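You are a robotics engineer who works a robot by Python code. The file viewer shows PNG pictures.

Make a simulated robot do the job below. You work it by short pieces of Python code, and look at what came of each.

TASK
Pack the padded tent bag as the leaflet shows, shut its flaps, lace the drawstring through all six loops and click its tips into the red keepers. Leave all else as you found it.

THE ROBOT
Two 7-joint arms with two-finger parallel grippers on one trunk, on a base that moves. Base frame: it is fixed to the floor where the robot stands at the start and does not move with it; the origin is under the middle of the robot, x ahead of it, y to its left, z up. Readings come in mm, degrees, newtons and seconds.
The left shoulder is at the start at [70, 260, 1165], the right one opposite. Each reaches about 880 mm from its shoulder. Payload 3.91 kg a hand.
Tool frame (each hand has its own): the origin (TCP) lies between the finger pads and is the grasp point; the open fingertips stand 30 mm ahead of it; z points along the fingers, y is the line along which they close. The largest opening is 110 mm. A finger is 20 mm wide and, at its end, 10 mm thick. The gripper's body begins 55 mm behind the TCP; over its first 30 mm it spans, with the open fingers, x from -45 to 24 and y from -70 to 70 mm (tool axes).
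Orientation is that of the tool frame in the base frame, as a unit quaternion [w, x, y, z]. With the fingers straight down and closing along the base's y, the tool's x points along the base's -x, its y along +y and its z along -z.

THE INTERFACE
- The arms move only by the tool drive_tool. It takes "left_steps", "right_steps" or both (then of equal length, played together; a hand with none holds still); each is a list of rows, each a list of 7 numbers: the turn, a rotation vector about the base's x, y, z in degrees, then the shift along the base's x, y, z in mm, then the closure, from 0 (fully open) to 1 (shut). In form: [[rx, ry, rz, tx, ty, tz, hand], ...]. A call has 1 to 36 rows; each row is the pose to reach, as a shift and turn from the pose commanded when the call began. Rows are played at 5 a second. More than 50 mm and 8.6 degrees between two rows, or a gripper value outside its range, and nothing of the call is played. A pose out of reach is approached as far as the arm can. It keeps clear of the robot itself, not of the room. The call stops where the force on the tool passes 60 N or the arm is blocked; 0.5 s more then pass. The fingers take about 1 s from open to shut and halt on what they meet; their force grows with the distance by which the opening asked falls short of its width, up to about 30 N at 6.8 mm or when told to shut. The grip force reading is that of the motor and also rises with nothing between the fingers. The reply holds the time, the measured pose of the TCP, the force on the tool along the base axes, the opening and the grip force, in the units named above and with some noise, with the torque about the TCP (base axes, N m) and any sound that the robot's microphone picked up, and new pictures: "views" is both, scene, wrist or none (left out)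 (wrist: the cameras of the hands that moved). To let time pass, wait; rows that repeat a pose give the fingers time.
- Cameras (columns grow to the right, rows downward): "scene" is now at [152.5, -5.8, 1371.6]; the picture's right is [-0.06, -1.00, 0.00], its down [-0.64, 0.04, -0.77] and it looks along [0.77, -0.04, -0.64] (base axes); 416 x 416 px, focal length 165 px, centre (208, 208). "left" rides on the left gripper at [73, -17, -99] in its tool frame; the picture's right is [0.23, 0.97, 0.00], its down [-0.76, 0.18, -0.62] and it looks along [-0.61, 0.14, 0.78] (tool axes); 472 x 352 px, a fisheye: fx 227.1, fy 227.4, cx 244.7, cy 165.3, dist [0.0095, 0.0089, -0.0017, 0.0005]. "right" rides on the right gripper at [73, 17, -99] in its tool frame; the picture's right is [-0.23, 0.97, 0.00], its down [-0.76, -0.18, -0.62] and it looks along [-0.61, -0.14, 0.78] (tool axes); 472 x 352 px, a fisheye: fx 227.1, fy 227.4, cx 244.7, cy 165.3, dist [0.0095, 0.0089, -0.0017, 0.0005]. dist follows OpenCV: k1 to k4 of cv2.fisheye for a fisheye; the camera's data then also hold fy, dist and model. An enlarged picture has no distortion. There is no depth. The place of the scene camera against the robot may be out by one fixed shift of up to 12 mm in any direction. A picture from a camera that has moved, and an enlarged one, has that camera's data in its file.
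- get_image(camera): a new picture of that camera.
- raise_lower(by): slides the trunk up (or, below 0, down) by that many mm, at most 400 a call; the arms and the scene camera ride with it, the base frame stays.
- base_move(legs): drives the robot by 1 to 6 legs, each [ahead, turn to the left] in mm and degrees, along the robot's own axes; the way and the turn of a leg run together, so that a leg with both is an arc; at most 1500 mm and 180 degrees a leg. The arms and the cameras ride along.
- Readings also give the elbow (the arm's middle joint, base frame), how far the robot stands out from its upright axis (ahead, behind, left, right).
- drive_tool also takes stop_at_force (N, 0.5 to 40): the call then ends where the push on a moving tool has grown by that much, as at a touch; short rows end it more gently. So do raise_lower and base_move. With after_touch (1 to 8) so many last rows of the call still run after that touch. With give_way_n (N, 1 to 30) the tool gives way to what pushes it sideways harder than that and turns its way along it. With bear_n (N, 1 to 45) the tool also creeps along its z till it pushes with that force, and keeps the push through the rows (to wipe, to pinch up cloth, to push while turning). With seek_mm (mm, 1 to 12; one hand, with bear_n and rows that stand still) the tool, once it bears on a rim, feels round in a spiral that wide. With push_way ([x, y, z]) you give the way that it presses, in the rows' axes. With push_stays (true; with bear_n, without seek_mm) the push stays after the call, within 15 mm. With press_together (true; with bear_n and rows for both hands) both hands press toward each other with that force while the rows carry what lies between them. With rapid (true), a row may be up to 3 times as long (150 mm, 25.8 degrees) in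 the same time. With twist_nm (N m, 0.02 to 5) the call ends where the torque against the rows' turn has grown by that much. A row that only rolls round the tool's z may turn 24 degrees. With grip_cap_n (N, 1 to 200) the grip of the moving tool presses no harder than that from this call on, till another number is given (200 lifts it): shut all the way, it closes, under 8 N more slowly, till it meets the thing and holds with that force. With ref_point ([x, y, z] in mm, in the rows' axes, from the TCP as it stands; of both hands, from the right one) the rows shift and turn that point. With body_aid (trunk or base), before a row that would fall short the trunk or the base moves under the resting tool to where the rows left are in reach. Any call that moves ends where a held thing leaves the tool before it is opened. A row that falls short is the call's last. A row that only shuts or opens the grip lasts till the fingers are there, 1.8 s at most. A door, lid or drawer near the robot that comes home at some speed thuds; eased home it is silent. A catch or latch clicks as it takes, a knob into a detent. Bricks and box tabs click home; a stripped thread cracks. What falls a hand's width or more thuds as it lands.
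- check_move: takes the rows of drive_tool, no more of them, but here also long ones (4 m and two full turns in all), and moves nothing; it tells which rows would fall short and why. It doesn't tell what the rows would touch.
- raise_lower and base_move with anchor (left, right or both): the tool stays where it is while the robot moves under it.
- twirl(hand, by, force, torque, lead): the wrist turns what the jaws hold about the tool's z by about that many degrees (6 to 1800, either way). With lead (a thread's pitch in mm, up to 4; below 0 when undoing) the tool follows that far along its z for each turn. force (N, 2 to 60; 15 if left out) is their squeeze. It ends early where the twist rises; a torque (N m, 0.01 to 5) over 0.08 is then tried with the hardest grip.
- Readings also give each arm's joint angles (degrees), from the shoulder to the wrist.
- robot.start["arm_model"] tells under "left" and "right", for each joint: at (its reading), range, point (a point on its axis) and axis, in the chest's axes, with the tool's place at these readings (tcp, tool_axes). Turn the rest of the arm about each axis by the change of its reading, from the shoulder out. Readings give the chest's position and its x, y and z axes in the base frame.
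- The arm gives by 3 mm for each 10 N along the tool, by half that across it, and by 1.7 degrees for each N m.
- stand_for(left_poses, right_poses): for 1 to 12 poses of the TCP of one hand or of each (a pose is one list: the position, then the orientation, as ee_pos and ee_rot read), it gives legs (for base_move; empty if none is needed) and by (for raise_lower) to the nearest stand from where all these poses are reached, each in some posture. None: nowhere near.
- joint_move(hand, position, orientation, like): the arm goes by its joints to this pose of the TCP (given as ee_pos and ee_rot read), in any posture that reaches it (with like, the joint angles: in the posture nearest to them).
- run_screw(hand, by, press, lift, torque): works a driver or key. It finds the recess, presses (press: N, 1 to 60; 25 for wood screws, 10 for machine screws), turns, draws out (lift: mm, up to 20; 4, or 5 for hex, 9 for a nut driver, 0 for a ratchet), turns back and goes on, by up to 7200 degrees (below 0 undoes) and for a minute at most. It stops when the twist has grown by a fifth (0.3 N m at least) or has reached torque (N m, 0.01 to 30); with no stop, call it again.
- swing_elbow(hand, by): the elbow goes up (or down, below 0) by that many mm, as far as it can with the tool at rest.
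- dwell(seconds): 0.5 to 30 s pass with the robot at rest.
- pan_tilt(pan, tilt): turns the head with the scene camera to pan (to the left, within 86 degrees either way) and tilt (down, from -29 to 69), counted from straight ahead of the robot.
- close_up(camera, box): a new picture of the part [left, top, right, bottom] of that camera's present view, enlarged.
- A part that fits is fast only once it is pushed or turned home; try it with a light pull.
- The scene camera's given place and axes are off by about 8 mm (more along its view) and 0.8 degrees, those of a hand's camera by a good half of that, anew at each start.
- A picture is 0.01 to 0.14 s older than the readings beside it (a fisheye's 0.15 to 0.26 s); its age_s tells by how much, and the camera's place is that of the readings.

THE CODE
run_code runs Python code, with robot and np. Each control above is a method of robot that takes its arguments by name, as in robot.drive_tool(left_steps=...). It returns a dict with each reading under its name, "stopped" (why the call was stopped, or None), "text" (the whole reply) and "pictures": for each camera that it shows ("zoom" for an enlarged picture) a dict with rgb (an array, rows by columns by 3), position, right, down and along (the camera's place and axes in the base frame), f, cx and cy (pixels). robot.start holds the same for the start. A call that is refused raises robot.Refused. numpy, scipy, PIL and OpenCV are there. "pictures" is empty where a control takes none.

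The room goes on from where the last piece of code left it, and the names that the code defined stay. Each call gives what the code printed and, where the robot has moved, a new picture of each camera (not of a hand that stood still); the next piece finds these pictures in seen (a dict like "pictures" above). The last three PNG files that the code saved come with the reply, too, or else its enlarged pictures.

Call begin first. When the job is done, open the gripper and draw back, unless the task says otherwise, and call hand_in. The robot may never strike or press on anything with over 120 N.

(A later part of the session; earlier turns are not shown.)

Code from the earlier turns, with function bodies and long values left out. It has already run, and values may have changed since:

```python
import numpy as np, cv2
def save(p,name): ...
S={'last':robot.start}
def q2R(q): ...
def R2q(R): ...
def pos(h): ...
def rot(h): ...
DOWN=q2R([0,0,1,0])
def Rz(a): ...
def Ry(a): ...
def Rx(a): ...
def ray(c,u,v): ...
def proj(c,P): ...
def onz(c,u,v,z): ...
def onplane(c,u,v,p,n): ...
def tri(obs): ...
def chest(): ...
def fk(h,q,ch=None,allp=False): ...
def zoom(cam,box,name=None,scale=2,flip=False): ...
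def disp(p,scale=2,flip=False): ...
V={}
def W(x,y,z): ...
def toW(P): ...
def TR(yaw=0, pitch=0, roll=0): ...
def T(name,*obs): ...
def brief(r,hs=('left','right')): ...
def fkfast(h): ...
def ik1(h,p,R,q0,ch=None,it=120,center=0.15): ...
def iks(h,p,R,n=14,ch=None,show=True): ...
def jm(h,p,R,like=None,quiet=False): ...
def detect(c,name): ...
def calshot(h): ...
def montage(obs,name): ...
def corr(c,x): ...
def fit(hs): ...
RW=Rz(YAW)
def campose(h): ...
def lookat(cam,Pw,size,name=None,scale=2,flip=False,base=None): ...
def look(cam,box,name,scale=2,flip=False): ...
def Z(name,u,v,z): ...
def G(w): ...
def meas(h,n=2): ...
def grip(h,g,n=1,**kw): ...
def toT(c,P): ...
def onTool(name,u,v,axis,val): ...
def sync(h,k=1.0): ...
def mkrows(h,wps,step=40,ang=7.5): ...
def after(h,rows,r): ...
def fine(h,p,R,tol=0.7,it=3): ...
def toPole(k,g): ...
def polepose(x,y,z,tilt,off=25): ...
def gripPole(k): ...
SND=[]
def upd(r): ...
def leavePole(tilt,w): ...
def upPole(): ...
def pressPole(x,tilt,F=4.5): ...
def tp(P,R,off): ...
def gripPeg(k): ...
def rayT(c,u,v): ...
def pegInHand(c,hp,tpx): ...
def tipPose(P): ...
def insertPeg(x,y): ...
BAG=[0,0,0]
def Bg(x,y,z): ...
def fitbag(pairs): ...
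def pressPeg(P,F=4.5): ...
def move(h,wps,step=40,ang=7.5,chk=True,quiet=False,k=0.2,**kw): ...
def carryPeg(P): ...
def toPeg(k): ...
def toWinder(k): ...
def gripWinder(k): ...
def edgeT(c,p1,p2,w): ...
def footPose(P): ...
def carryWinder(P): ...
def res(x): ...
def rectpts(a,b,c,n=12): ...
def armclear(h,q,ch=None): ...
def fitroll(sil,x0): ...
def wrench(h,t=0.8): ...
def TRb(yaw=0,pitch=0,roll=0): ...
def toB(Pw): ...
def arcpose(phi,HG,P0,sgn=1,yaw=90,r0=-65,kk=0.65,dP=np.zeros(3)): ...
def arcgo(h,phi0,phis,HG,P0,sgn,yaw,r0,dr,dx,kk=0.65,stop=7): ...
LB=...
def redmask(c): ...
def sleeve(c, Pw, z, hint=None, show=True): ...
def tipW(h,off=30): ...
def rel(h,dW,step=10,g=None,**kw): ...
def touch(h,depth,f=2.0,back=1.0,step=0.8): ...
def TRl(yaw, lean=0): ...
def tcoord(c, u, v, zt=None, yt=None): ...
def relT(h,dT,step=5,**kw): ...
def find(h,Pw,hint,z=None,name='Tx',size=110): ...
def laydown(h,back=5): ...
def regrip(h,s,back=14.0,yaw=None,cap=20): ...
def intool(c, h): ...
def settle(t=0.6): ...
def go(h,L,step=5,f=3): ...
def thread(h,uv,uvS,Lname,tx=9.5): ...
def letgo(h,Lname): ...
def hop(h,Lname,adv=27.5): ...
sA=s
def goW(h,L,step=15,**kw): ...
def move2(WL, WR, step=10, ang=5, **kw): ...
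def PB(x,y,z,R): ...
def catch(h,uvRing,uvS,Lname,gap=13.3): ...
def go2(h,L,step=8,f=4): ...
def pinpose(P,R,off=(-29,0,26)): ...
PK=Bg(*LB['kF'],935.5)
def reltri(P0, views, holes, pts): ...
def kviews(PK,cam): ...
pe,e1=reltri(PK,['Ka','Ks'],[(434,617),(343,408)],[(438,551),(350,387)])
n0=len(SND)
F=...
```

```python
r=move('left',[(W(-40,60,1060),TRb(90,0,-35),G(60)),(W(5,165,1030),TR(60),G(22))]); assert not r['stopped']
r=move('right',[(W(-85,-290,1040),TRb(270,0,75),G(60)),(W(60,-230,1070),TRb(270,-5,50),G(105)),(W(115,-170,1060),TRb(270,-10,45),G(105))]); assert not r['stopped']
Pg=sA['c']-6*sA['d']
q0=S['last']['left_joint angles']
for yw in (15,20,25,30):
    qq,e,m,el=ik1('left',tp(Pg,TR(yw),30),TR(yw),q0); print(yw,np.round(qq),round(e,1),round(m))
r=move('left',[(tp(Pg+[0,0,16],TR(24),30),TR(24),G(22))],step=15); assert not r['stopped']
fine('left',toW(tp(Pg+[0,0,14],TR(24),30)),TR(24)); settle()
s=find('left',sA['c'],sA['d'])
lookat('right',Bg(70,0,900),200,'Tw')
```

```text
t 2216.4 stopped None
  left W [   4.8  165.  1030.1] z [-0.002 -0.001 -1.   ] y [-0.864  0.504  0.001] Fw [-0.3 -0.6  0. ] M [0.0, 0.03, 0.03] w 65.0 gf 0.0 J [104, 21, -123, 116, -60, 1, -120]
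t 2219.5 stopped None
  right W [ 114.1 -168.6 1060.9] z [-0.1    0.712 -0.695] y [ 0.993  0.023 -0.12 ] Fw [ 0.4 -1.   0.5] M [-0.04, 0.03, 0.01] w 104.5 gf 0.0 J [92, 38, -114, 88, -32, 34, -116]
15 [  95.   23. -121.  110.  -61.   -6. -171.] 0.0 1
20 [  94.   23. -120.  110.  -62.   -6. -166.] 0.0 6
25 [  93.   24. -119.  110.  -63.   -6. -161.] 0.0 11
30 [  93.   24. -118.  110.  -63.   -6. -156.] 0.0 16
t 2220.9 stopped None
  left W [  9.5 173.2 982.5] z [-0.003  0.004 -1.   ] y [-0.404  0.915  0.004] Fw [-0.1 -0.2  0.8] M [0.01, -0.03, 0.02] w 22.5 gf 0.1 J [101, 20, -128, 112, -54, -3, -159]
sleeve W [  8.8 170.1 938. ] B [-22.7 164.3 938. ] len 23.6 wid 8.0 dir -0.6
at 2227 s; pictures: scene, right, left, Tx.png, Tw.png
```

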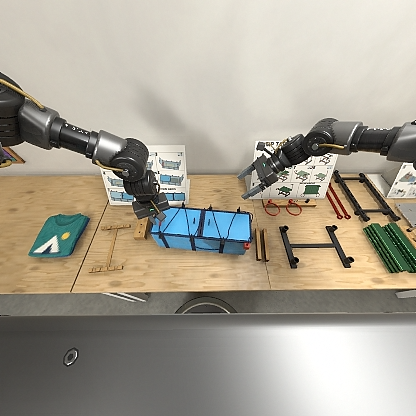

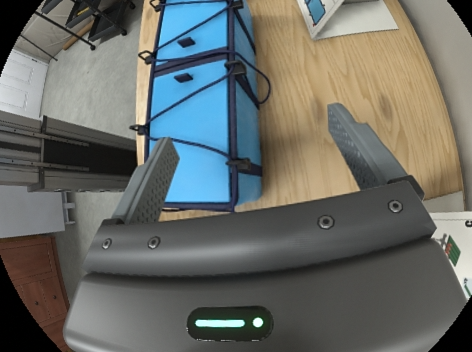

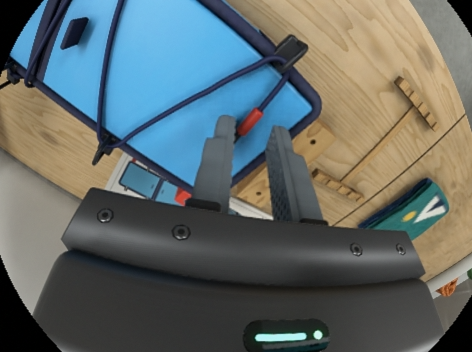

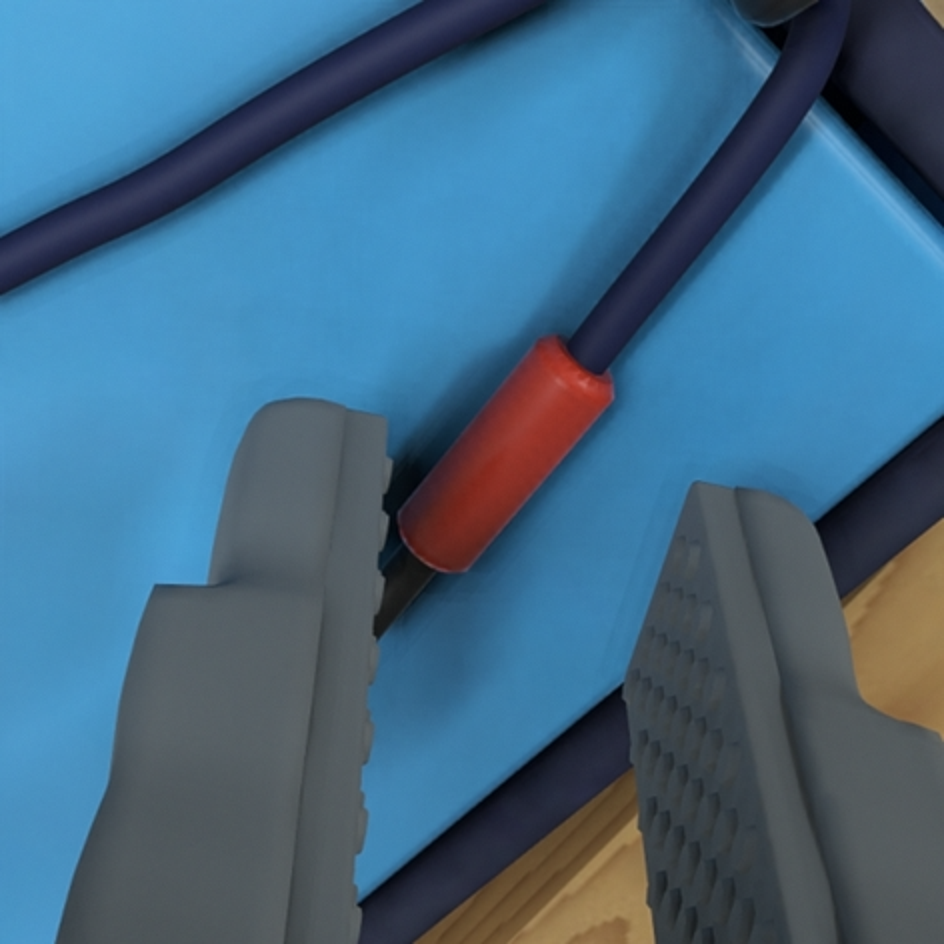

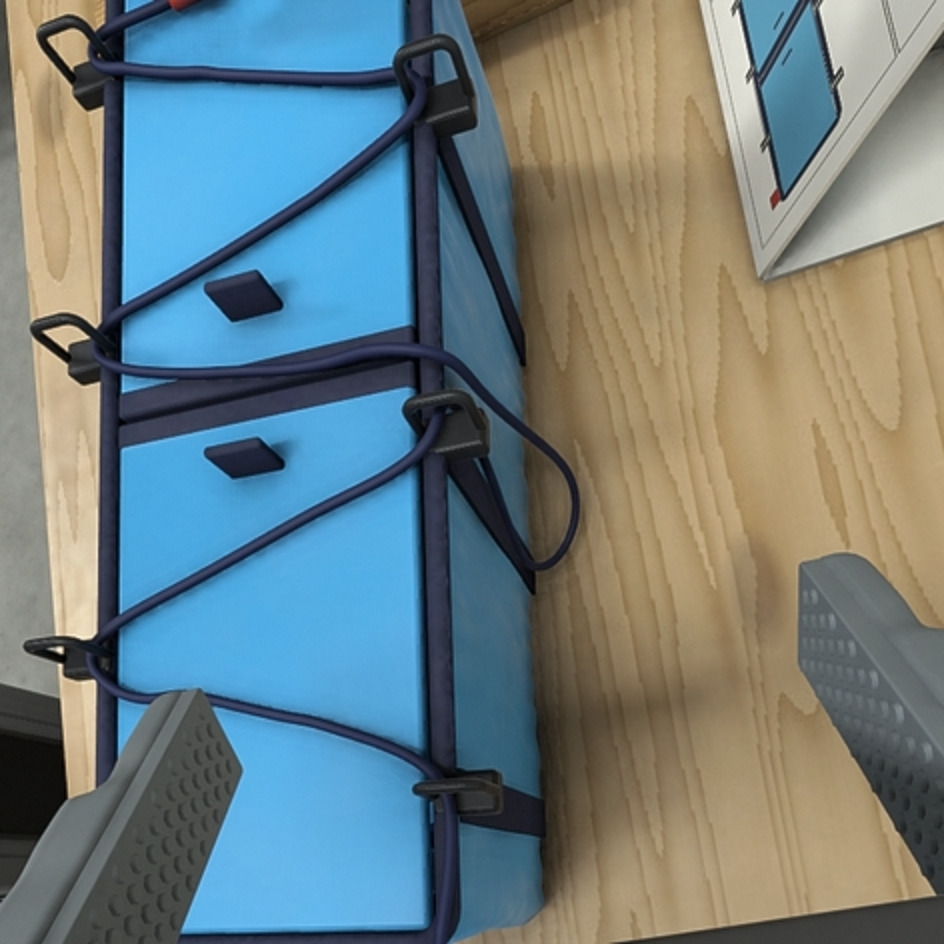

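```python
c=V['Tx']; print(tcoord(c,386,417,zt=30),tcoord(c,694,482,zt=30),tcoord(c,624,695,zt=30))
s['c']=s['c']+[1.5,0.7,0]
c=regrip('left',s,back=6.0,yaw=20,cap=200)
go2('left',[(-35,178,955,50),(-55,195,975,85),(-66,207,1002,105)],step=5,f=4); print(wrench('left',0.5))
F1=np.array([-64,153,948.]); dv=np.array([-0.173,0.646,0.743])
for L in (110,150,190):
    go2('left',[(*(F1+dv*L),110)],step=6,f=5); print(L,wrench('left',0.5))
lookat('right',Bg(70,0,900),200,'Tw')
```

```text
[  7.  -12.3  30. ] [ 6.6 12.7 30. ] [-14.5  12.7  30. ]
t 2235.6 stopped stopped in row 9 (left hand): the force on the tool changed by as much as was asked; the commanded pose now lies on the row's line, as far along as the tool got
  left W [  6.2 171.1 963.6] z [-0.004 -0.002 -1.   ] y [-0.342  0.94  -0.001] Fw [-1.  -0.1  0.6] M [-0.01, 0.0, -0.01] w 20.5 gf 0.5 J [98, 20, -129, 111, -53, -4, -163]
touch stopped in row 9 (left hand): the force on the tool changed by as much as was asked; the commanded pose now lies on the row's line, as far along as the tool got tip z 933.6 F [ 1.  -0.1  0.6]
  backed: tip [  4.1 170.8 934.1] F [ 0.7  0.1 -0.2]
t 2238.7 stopped None
  left W [  4.3 170.8 964.1] z [-0.004 -0.002 -1.   ] y [-0.342  0.94  -0.001] Fw [-0.6 -0.3  0.3] M [-0.02, -0.03, 0.05] w 6.8 gf 30.4 J [98, 20, -129, 111, -53, -5, -163]
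t 2243.5 stopped stopped in row 15 (left hand): the force on the tool changed by as much as was asked; the commanded pose now lies on the row's line, as far along as the tool got
  left W [ -22.4  204.  1009.2] z [-0.002 -0.007 -1.   ] y [-0.99   0.14   0.001] Fw [-0.1  0.  -0.2] M [-0.03, 0.03, 0.04] w 6.8 gf 30.4 J [102, 28, -124, 122, -60, -6, -99]
Traceback (most recent call last):
  File "code219", line 5, in <module>
    go2('left',[(-35,178,955,50),(-55,195,975,85),(-66,207,1002,105)],step=5,f=4); print(wrench('left',0.5))
    ~~~^^^^^^^^^^^^^^^^^^^^^^^^^^^^^^^^^^^^^^^^^^^^^^^^^^^^^^^^^^^^^^^^^^^^^^^^^^
  File "code210", line 4, in go2
    r=move(h,[(tp(Bg(x,y,z),TRb(a),30),TRb(a),None) for x,y,z,a in L],step=step,ang=5,stop_at_force=f); assert not r['stopped']; return r
                                                                                                               ^^^^^^^^^^^^^^^^
AssertionError
at 2244 s; pictures: scene, left, Tk.png
```

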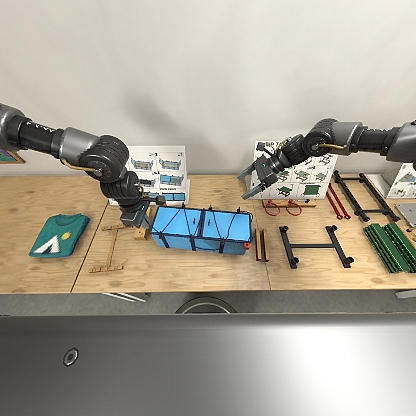

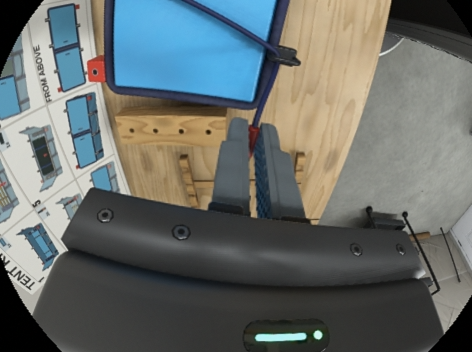

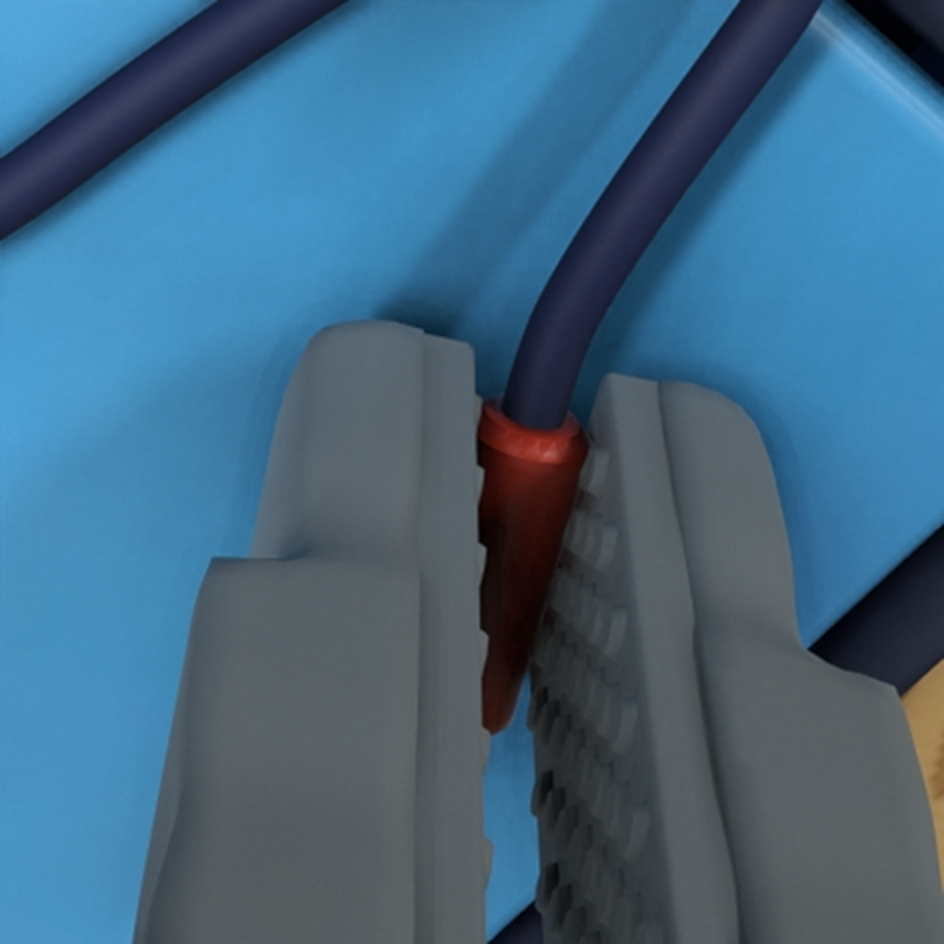

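```python
print(wrench('left',0.5))
F1=np.array([-64,153,948.]); dv=np.array([-0.173,0.646,0.743])
def pullA(L,f=6):
    r=move('left',[(tp(Bg(*(F1+dv*L)),TRb(110),30),TRb(110),None)],step=5,ang=5,stop_at_force=f,quiet=True)
    F,_=wrench('left',0.5); print(L,'stopped' if r['stopped'] else '',np.round(RW.inv().apply(r['left_ft_force']),1),F); return r
for L in (80,110,150,190):
    r=pullA(L); assert not r['stopped']
lookat('right',Bg(70,0,900),200,'Tw')
```

```text
(array([ 0. ,  0.2, -0.2]), array([-0.  , -0.03,  0.01]))
t 2247.2 stopped stopped in row 6 (left hand): the force on the tool changed by as much as was asked; the commanded pose now lies on the row's line, as far along as the tool got
  left W [ -34.6  209.1 1021.8] z [ 0.001 -0.004 -1.   ] y [-0.997 -0.071 -0.001] Fw [ 0.5 -0.3 -0.3] M [-0.02, -0.04, -0.01] w 6.8 gf 29.7 J [103, 30, -123, 126, -62, -6, -85]
80 stopped [ 0.5 -0.3 -0.3] [-0.7 -0.  -0.9]
Traceback (most recent call last):
  File "code220", line 8, in <module>
    r=pullA(L); assert not r['stopped']
                       ^^^^^^^^^^^^^^^^
AssertionError
at 2248 s; pictures: scene, left
```

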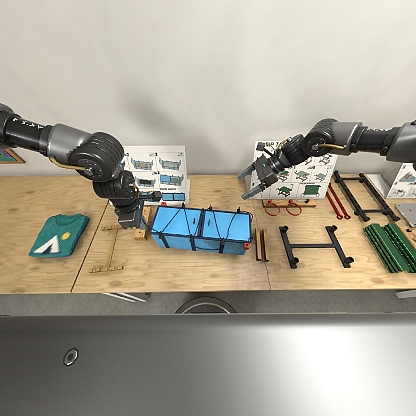

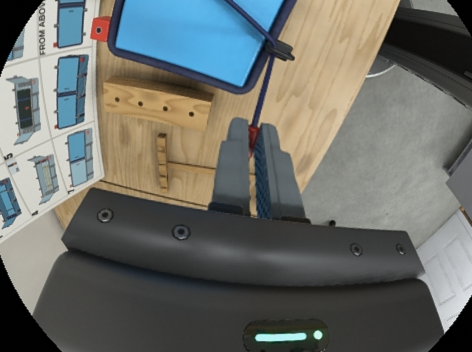

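```python
lookat('right',Bg(70,0,900),200,'Tw')
bb=campose('right'); lookat('right',Bg(65,89,942),50,'La',base=bb)
lookat('left',Bg(-68,152,942),70,'Lb')
```

```text
at 2248 s; pictures: Tw.png, La.png, Lb.png
```

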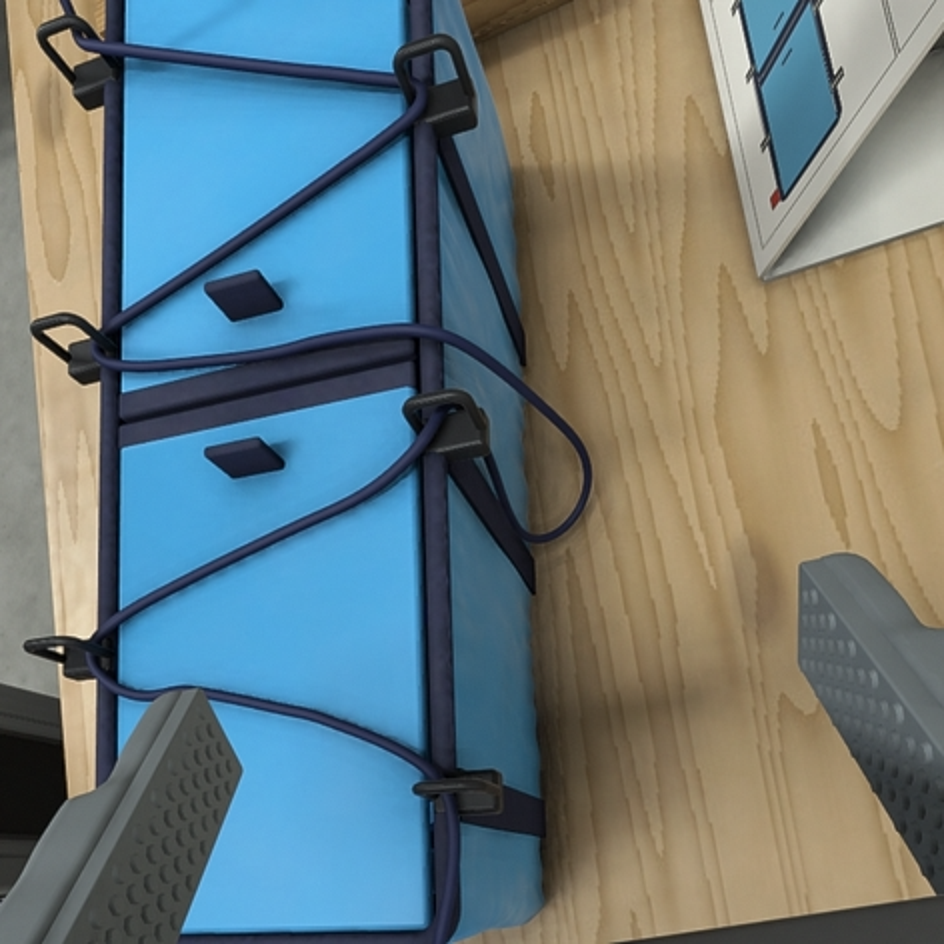

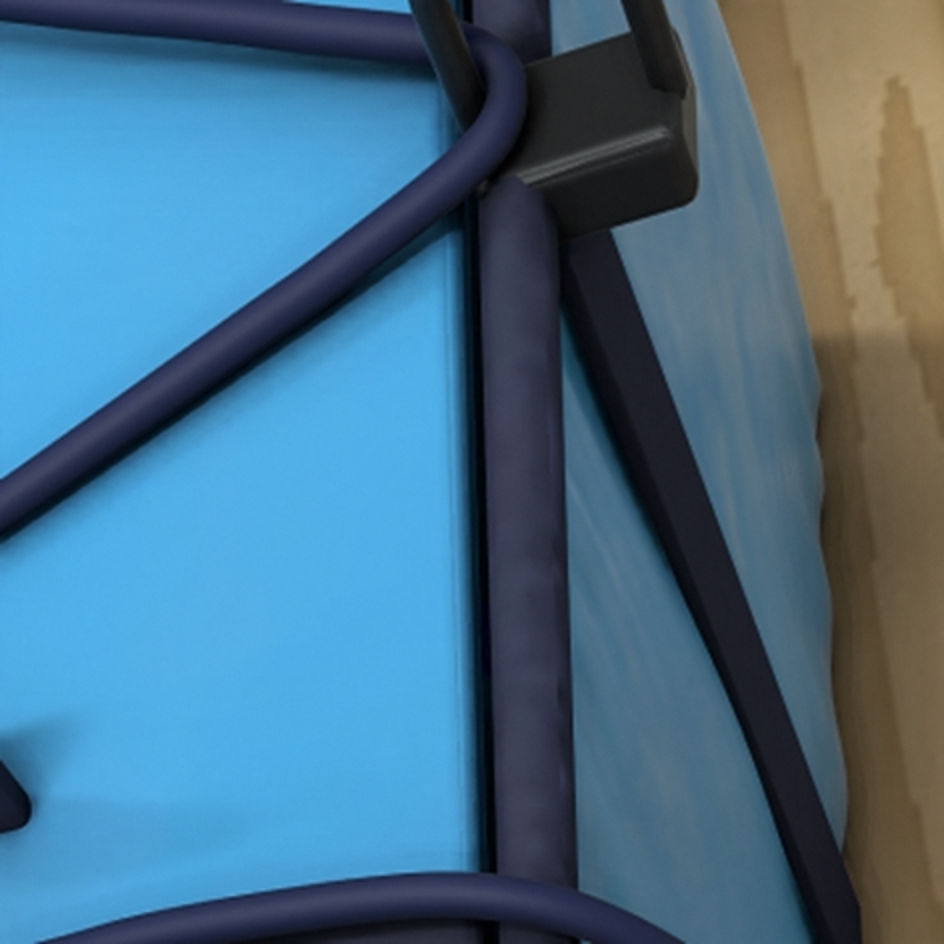

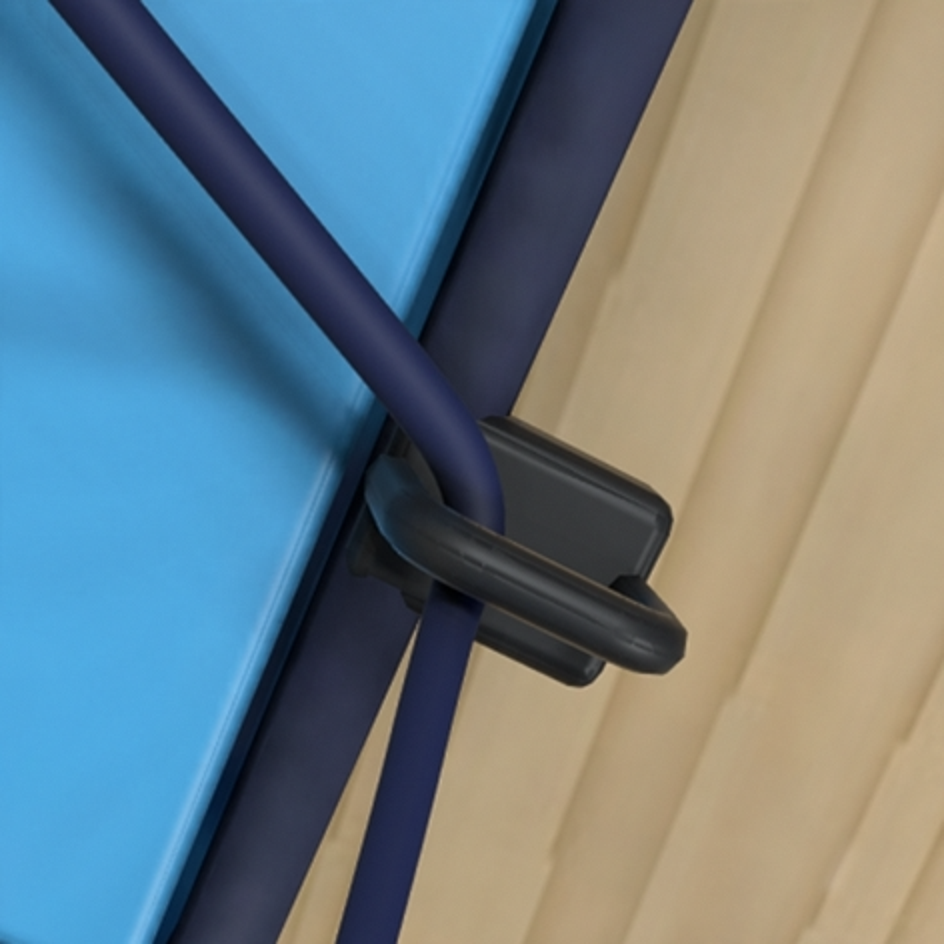

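```python
def pullA(L,f=7,step=3):
    r=move('left',[(tp(Bg(*(F1+dv*L)),TRb(110),30),TRb(110),None)],step=step,ang=5,stop_at_force=f,quiet=True)
    F,_=wrench('left',0.5); print(L,'stopped' if r['stopped'] else '',np.round(RW.inv().apply(r['left_ft_force']),1),F,'L now',round(np.linalg.norm(toB(tipW('left'))-F1))); return r
for L in (85,95,105,115,125):
    r=pullA(L)
    if r['stopped']: break
lookat('right',Bg(70,0,900),200,'Tw')
```

```text
85  [-0.3 -2.1 -2.2] [-0.8 -0.6 -1.1] L now 86
95  [ 1.1 -2.4 -2.9] [ 0.6 -0.5 -1.5] L now 96
105  [ 0.3 -2.1 -1.9] [-1.1 -1.5 -1.7] L now 106
115  [ 0.9 -1.3 -2.8] [ 0.4 -0.9 -1.8] L now 115
125  [ 0.5 -1.  -1.5] [-0.3 -0.6 -1.3] L now 125
at 2261 s; pictures: scene, left, Tw.png
```

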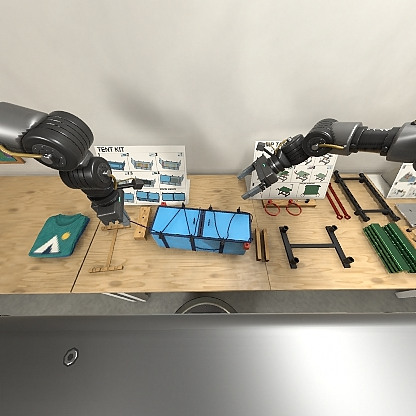

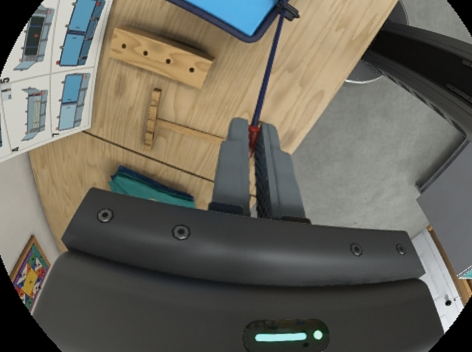

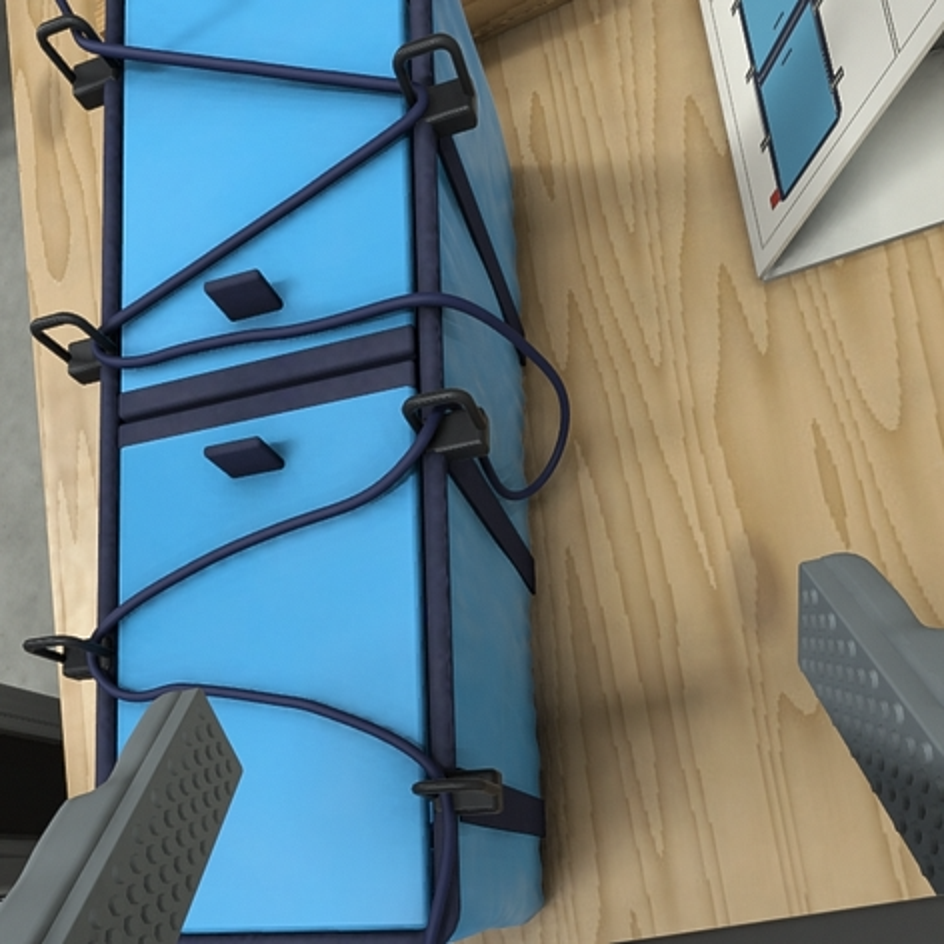

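```python
for L in range(140,271,15):
    r=pullA(L)
    if r['stopped']: break
lookat('right',Bg(70,0,900),200,'Tw')
```

```text
140  [-0.3 -1.2 -1.5] [-0.1 -1.  -1.2] L now 142
155  [-0.3 -1.5 -2. ] [ 0.1 -0.5 -1.6] L now 156
170  [ 0.7 -0.9 -0.7] [-0.  -0.2 -0.5] L now 172
185  [ 1.7 -0.  -1.4] [ 0.  -0.6 -0.2] L now 186
200  [ 0.6 -1.2 -1.2] [ 0.3 -0.7 -0.6] L now 200
215  [-0.1 -1.2 -1.1] [ 1.2 -1.2 -0.8] L now 215
230  [-0.7 -1.8 -1.1] [-1.3  0.1 -1.5] L now 230
245  [ 0.8 -1.8 -1.9] [-0.1 -1.5 -1.2] L now 245
260  [ 0.8 -1.8 -0.8] [-0.4 -1.2 -1.6] L now 261
at 2285 s; pictures: scene, left, Tw.png
```

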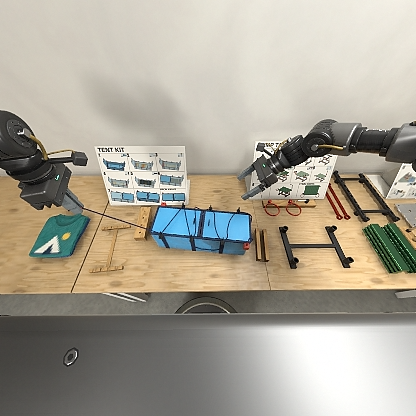

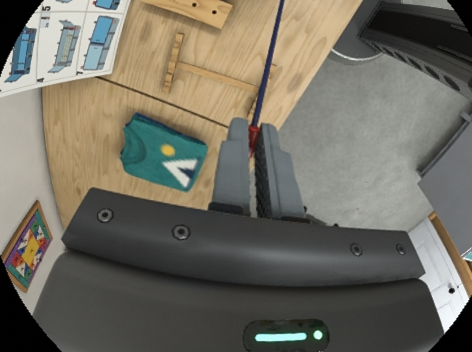

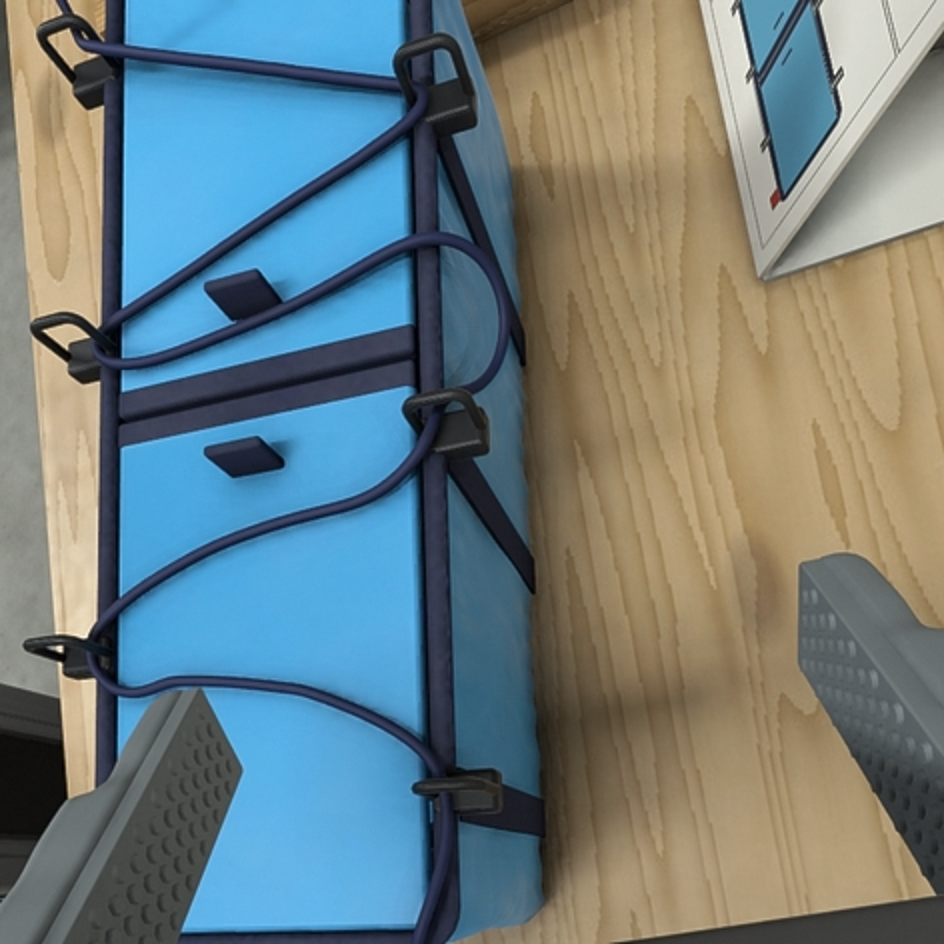

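```python
for L in range(272,335,12):
    r=pullA(L,f=6)
    if r['stopped']: break
lookat('right',Bg(70,0,900),200,'Tw')
```

```text
272  [ 0.7 -1.5 -2.6] [ 0.5 -1.1 -1.5] L now 272
284  [ 0.5 -0.8 -1.2] [ 0.6 -1.2 -0.3] L now 284
296  [-0.3 -1.  -1.3] [ 0.3 -0.7 -0.5] L now 296
308  [-0.3 -1.1 -1.8] [ 0.4 -1.2  0.1] L now 308
320  [ 0.1 -0.2  0.3] [ 0.2 -0.4 -1. ] L now 320
332  [-0.  -1.  -1.3] [-0.4 -0.6 -0.6] L now 333
at 2300 s; pictures: scene, left, Tw.png
```

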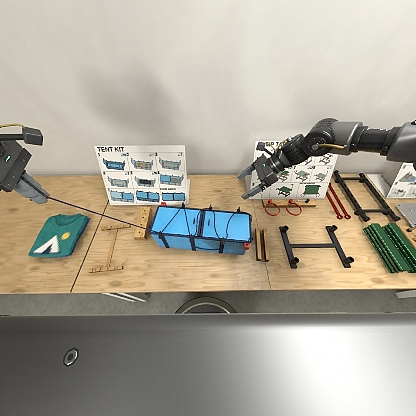

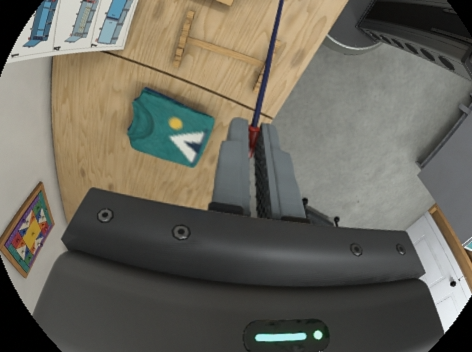

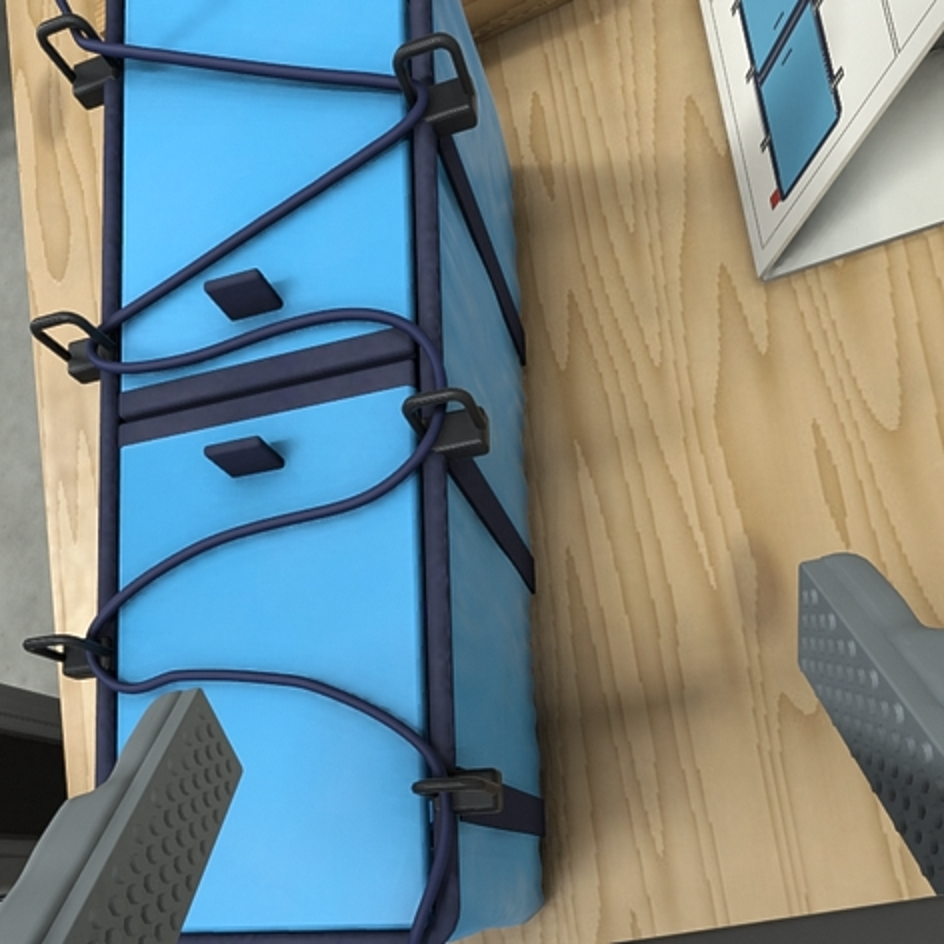

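```python
for L in range(340,385,7):
    r=pullA(L,f=4.5,step=2)
    if r['stopped'] or np.linalg.norm(r['left_ft_force'])>3.8: break
lookat('right',Bg(70,0,900),200,'Tw'); print(SND[n0:])
```

```text
340  [-0.3 -0.3 -0.8] [ 0.1  0.9 -0.5] L now 341
347  [ 0.  -1.4 -0.3] [ 0.2 -1.  -0.3] L now 346
354  [-0.2 -1.5 -0.9] [-0.1 -0.4  0. ] L now 354
361  [-0.4 -0.9 -2. ] [ 1.7 -0.4 -1.4] L now 361
368  [ 0.4 -2.3 -2.5] [-0.  -1.7 -2.3] L now 366
375  [ 0.9 -4.  -4.2] [ 0.1 -2.8 -4. ] L now 374
[(2200.3, 'heard: snap')]
at 2315 s; pictures: scene, left, Tw.png
```

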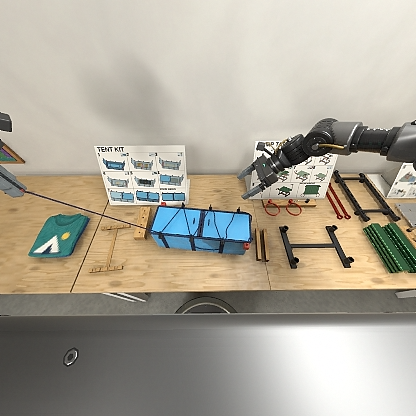

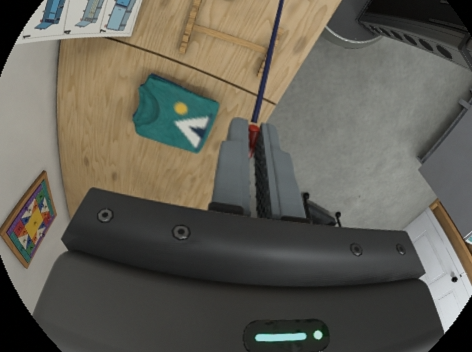

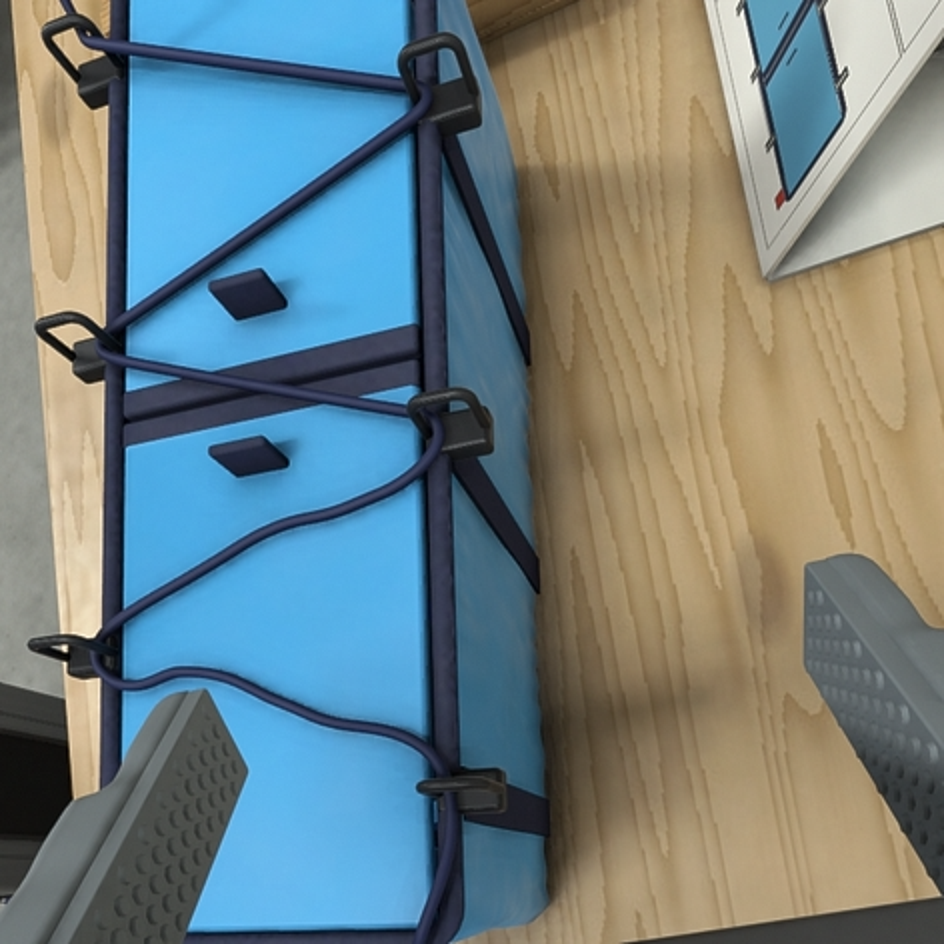

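```python
r=move('left',[(tp(Bg(*(F1+dv*345)),TRb(105),30),TRb(105),None)],step=8); assert not r['stopped']
RI=TRb(90,0,-90); print(np.round(RW.inv().apply(RI.apply([-1,0,0])),2))
r=move('left',[(pinpose(Bg(-50,320,1120),TRb(95,0,-30)),TRb(95,0,-30),None),(pinpose(Bg(30,250,1030),TRb(90,0,-65)),TRb(90,0,-65),None),(pinpose(Bg(76,212,970),RI),RI,None)],step=12); assert not r['stopped']
print(armclear('left',r['left_joint angles']))
r=move('left',[(pinpose(Bg(79,179,952),RI),RI,None)],step=6,stop_at_force=4); assert not r['stopped']
print(armclear('left',r['left_joint angles']))
Rv=TRb(270,-5,60)
r=move('right',[(W(*Bg(75,-90,1030)),Rv,G(105)),(W(*Bg(75,10,1010)),Rv,G(105))],step=25); assert not r['stopped']
settle(0.8); PK=Bg(*LB['kR'],935.5)
c=lookat('right',PK+[0,0,18],60,'Ka')
sc=robot.get_image(camera='scene')['pictures']['scene']; u,v=proj(sc,W(*PK)); print(u,v)
look('scene',[u-20,v-24,u+20,v+16],'Ks')
```

```text
t 2319.5 stopped None
  left W [ -70.   391.2 1234.8] z [-0.003 -0.006 -1.   ] y [-0.987 -0.162  0.004] Fw [-0.5 -0.  -0.2] M [-0.03, 0.0, -0.04] w 6.8 gf 30.1 J [148, 58, -133, 130, -80, 27, -108]
[ 0.  0. -1.]
t 2326.2 stopped None
  left W [ 113.6  233.9 1000.1] z [-0.106 -0.994 -0.003] y [-0.994  0.106 -0.001] Fw [-0.4 -0.4 -0.3] M [-0.02, 0.01, 0.0] w 6.8 gf 30.2 J [59, 40, -94, 55, -2, 80, -127]
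{'leafL': 75, 'leafR': 600, 'bag': 142}
t 2328.5 stopped None
  left W [113.8 201.1 981.1] z [-0.105 -0.994 -0.006] y [-0.994  0.105 -0.002] Fw [-0.  -0.2  0.7] M [0.02, 0.02, 0.01] w 6.8 gf 30.8 J [57, 37, -95, 54, -1, 78, -127]
{'leafL': 69, 'leafR': 568, 'bag': 107}
t 2330.9 stopped None
  right W [  89.8    6.4 1008.6] z [-0.003  0.868 -0.497] y [ 0.999 -0.023 -0.046] Fw [1.  0.4 0.4] M [0.02, 0.01, 0.0] w 104.5 gf 0.0 J [74, 26, -104, 89, -16, 16, -113]
166.31230228904212 205.22070358724807
at 2332 s; pictures: scene, right, left, Ka.png, Ks.png
```

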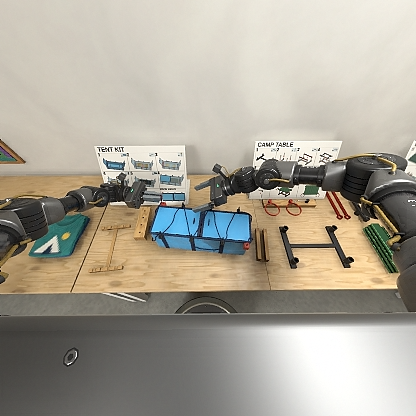

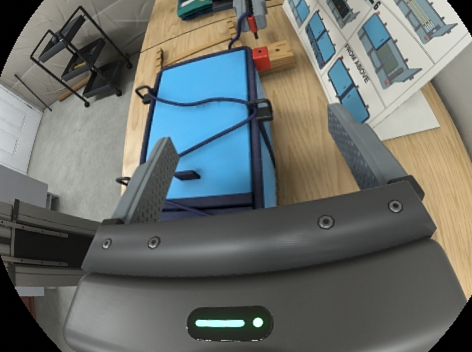

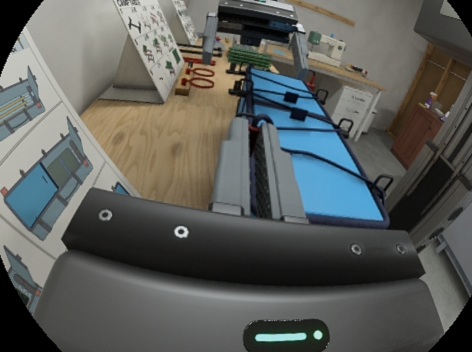

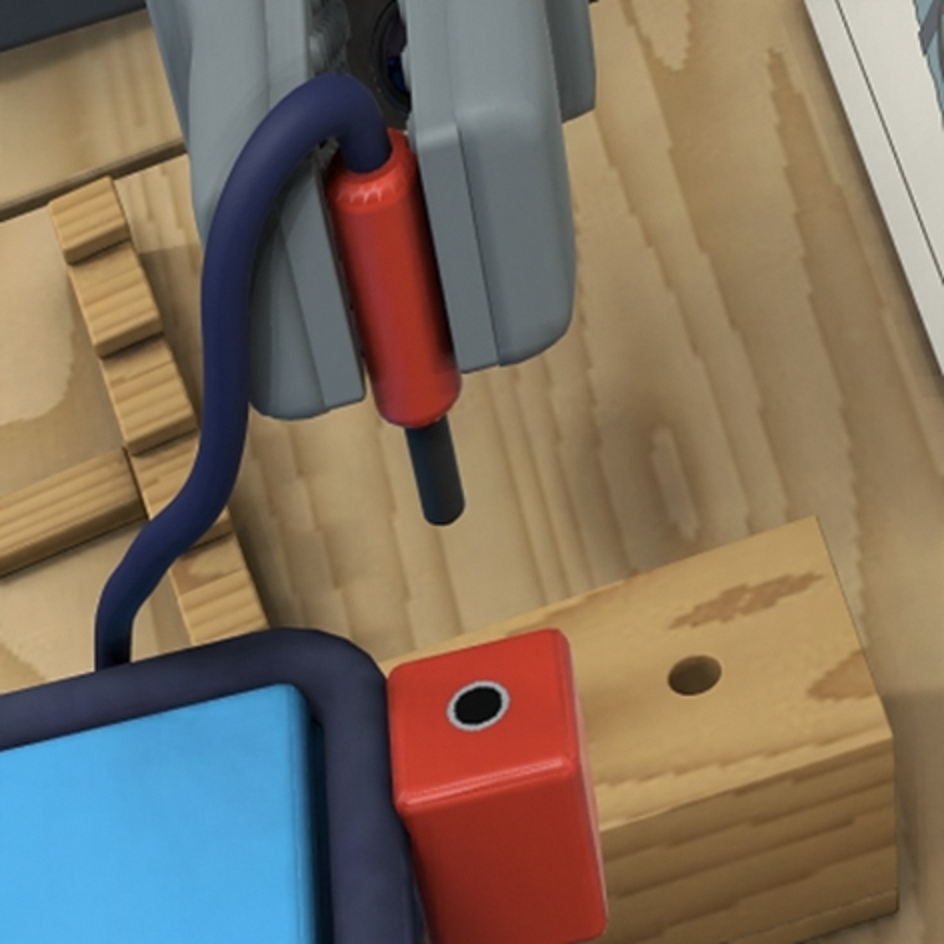

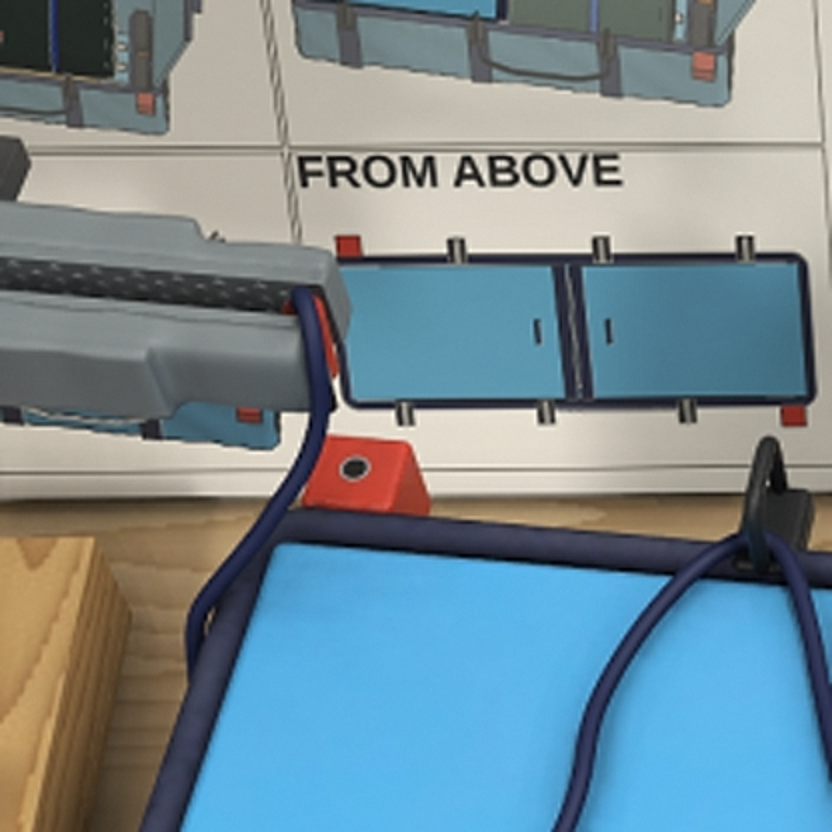

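```python
V['Ka1']=V['Ka']
Rv2=RW*Rz(BAG[2])*Rz(-42)*Rx(62)*Rz(270)*DOWN
r=move('right',[(W(*Bg(-25,60,1005)),Rv2,G(105))],step=25); assert not r['stopped']
settle(0.8); c=lookat('right',PK+[0,0,18],60,'Kb')
```

```text
t 2333.7 stopped None
  right W [  -3.8   66.8 1005.7] z [ 0.654  0.593 -0.47 ] y [ 0.671 -0.741 -0.001] Fw [ 0.2 -0.  -0.6] M [0.03, 0.01, -0.01] w 104.5 gf 0.0 J [53, 16, -106, 117, 31, -63, -132]
at 2335 s; pictures: scene, right, Kb.png
```

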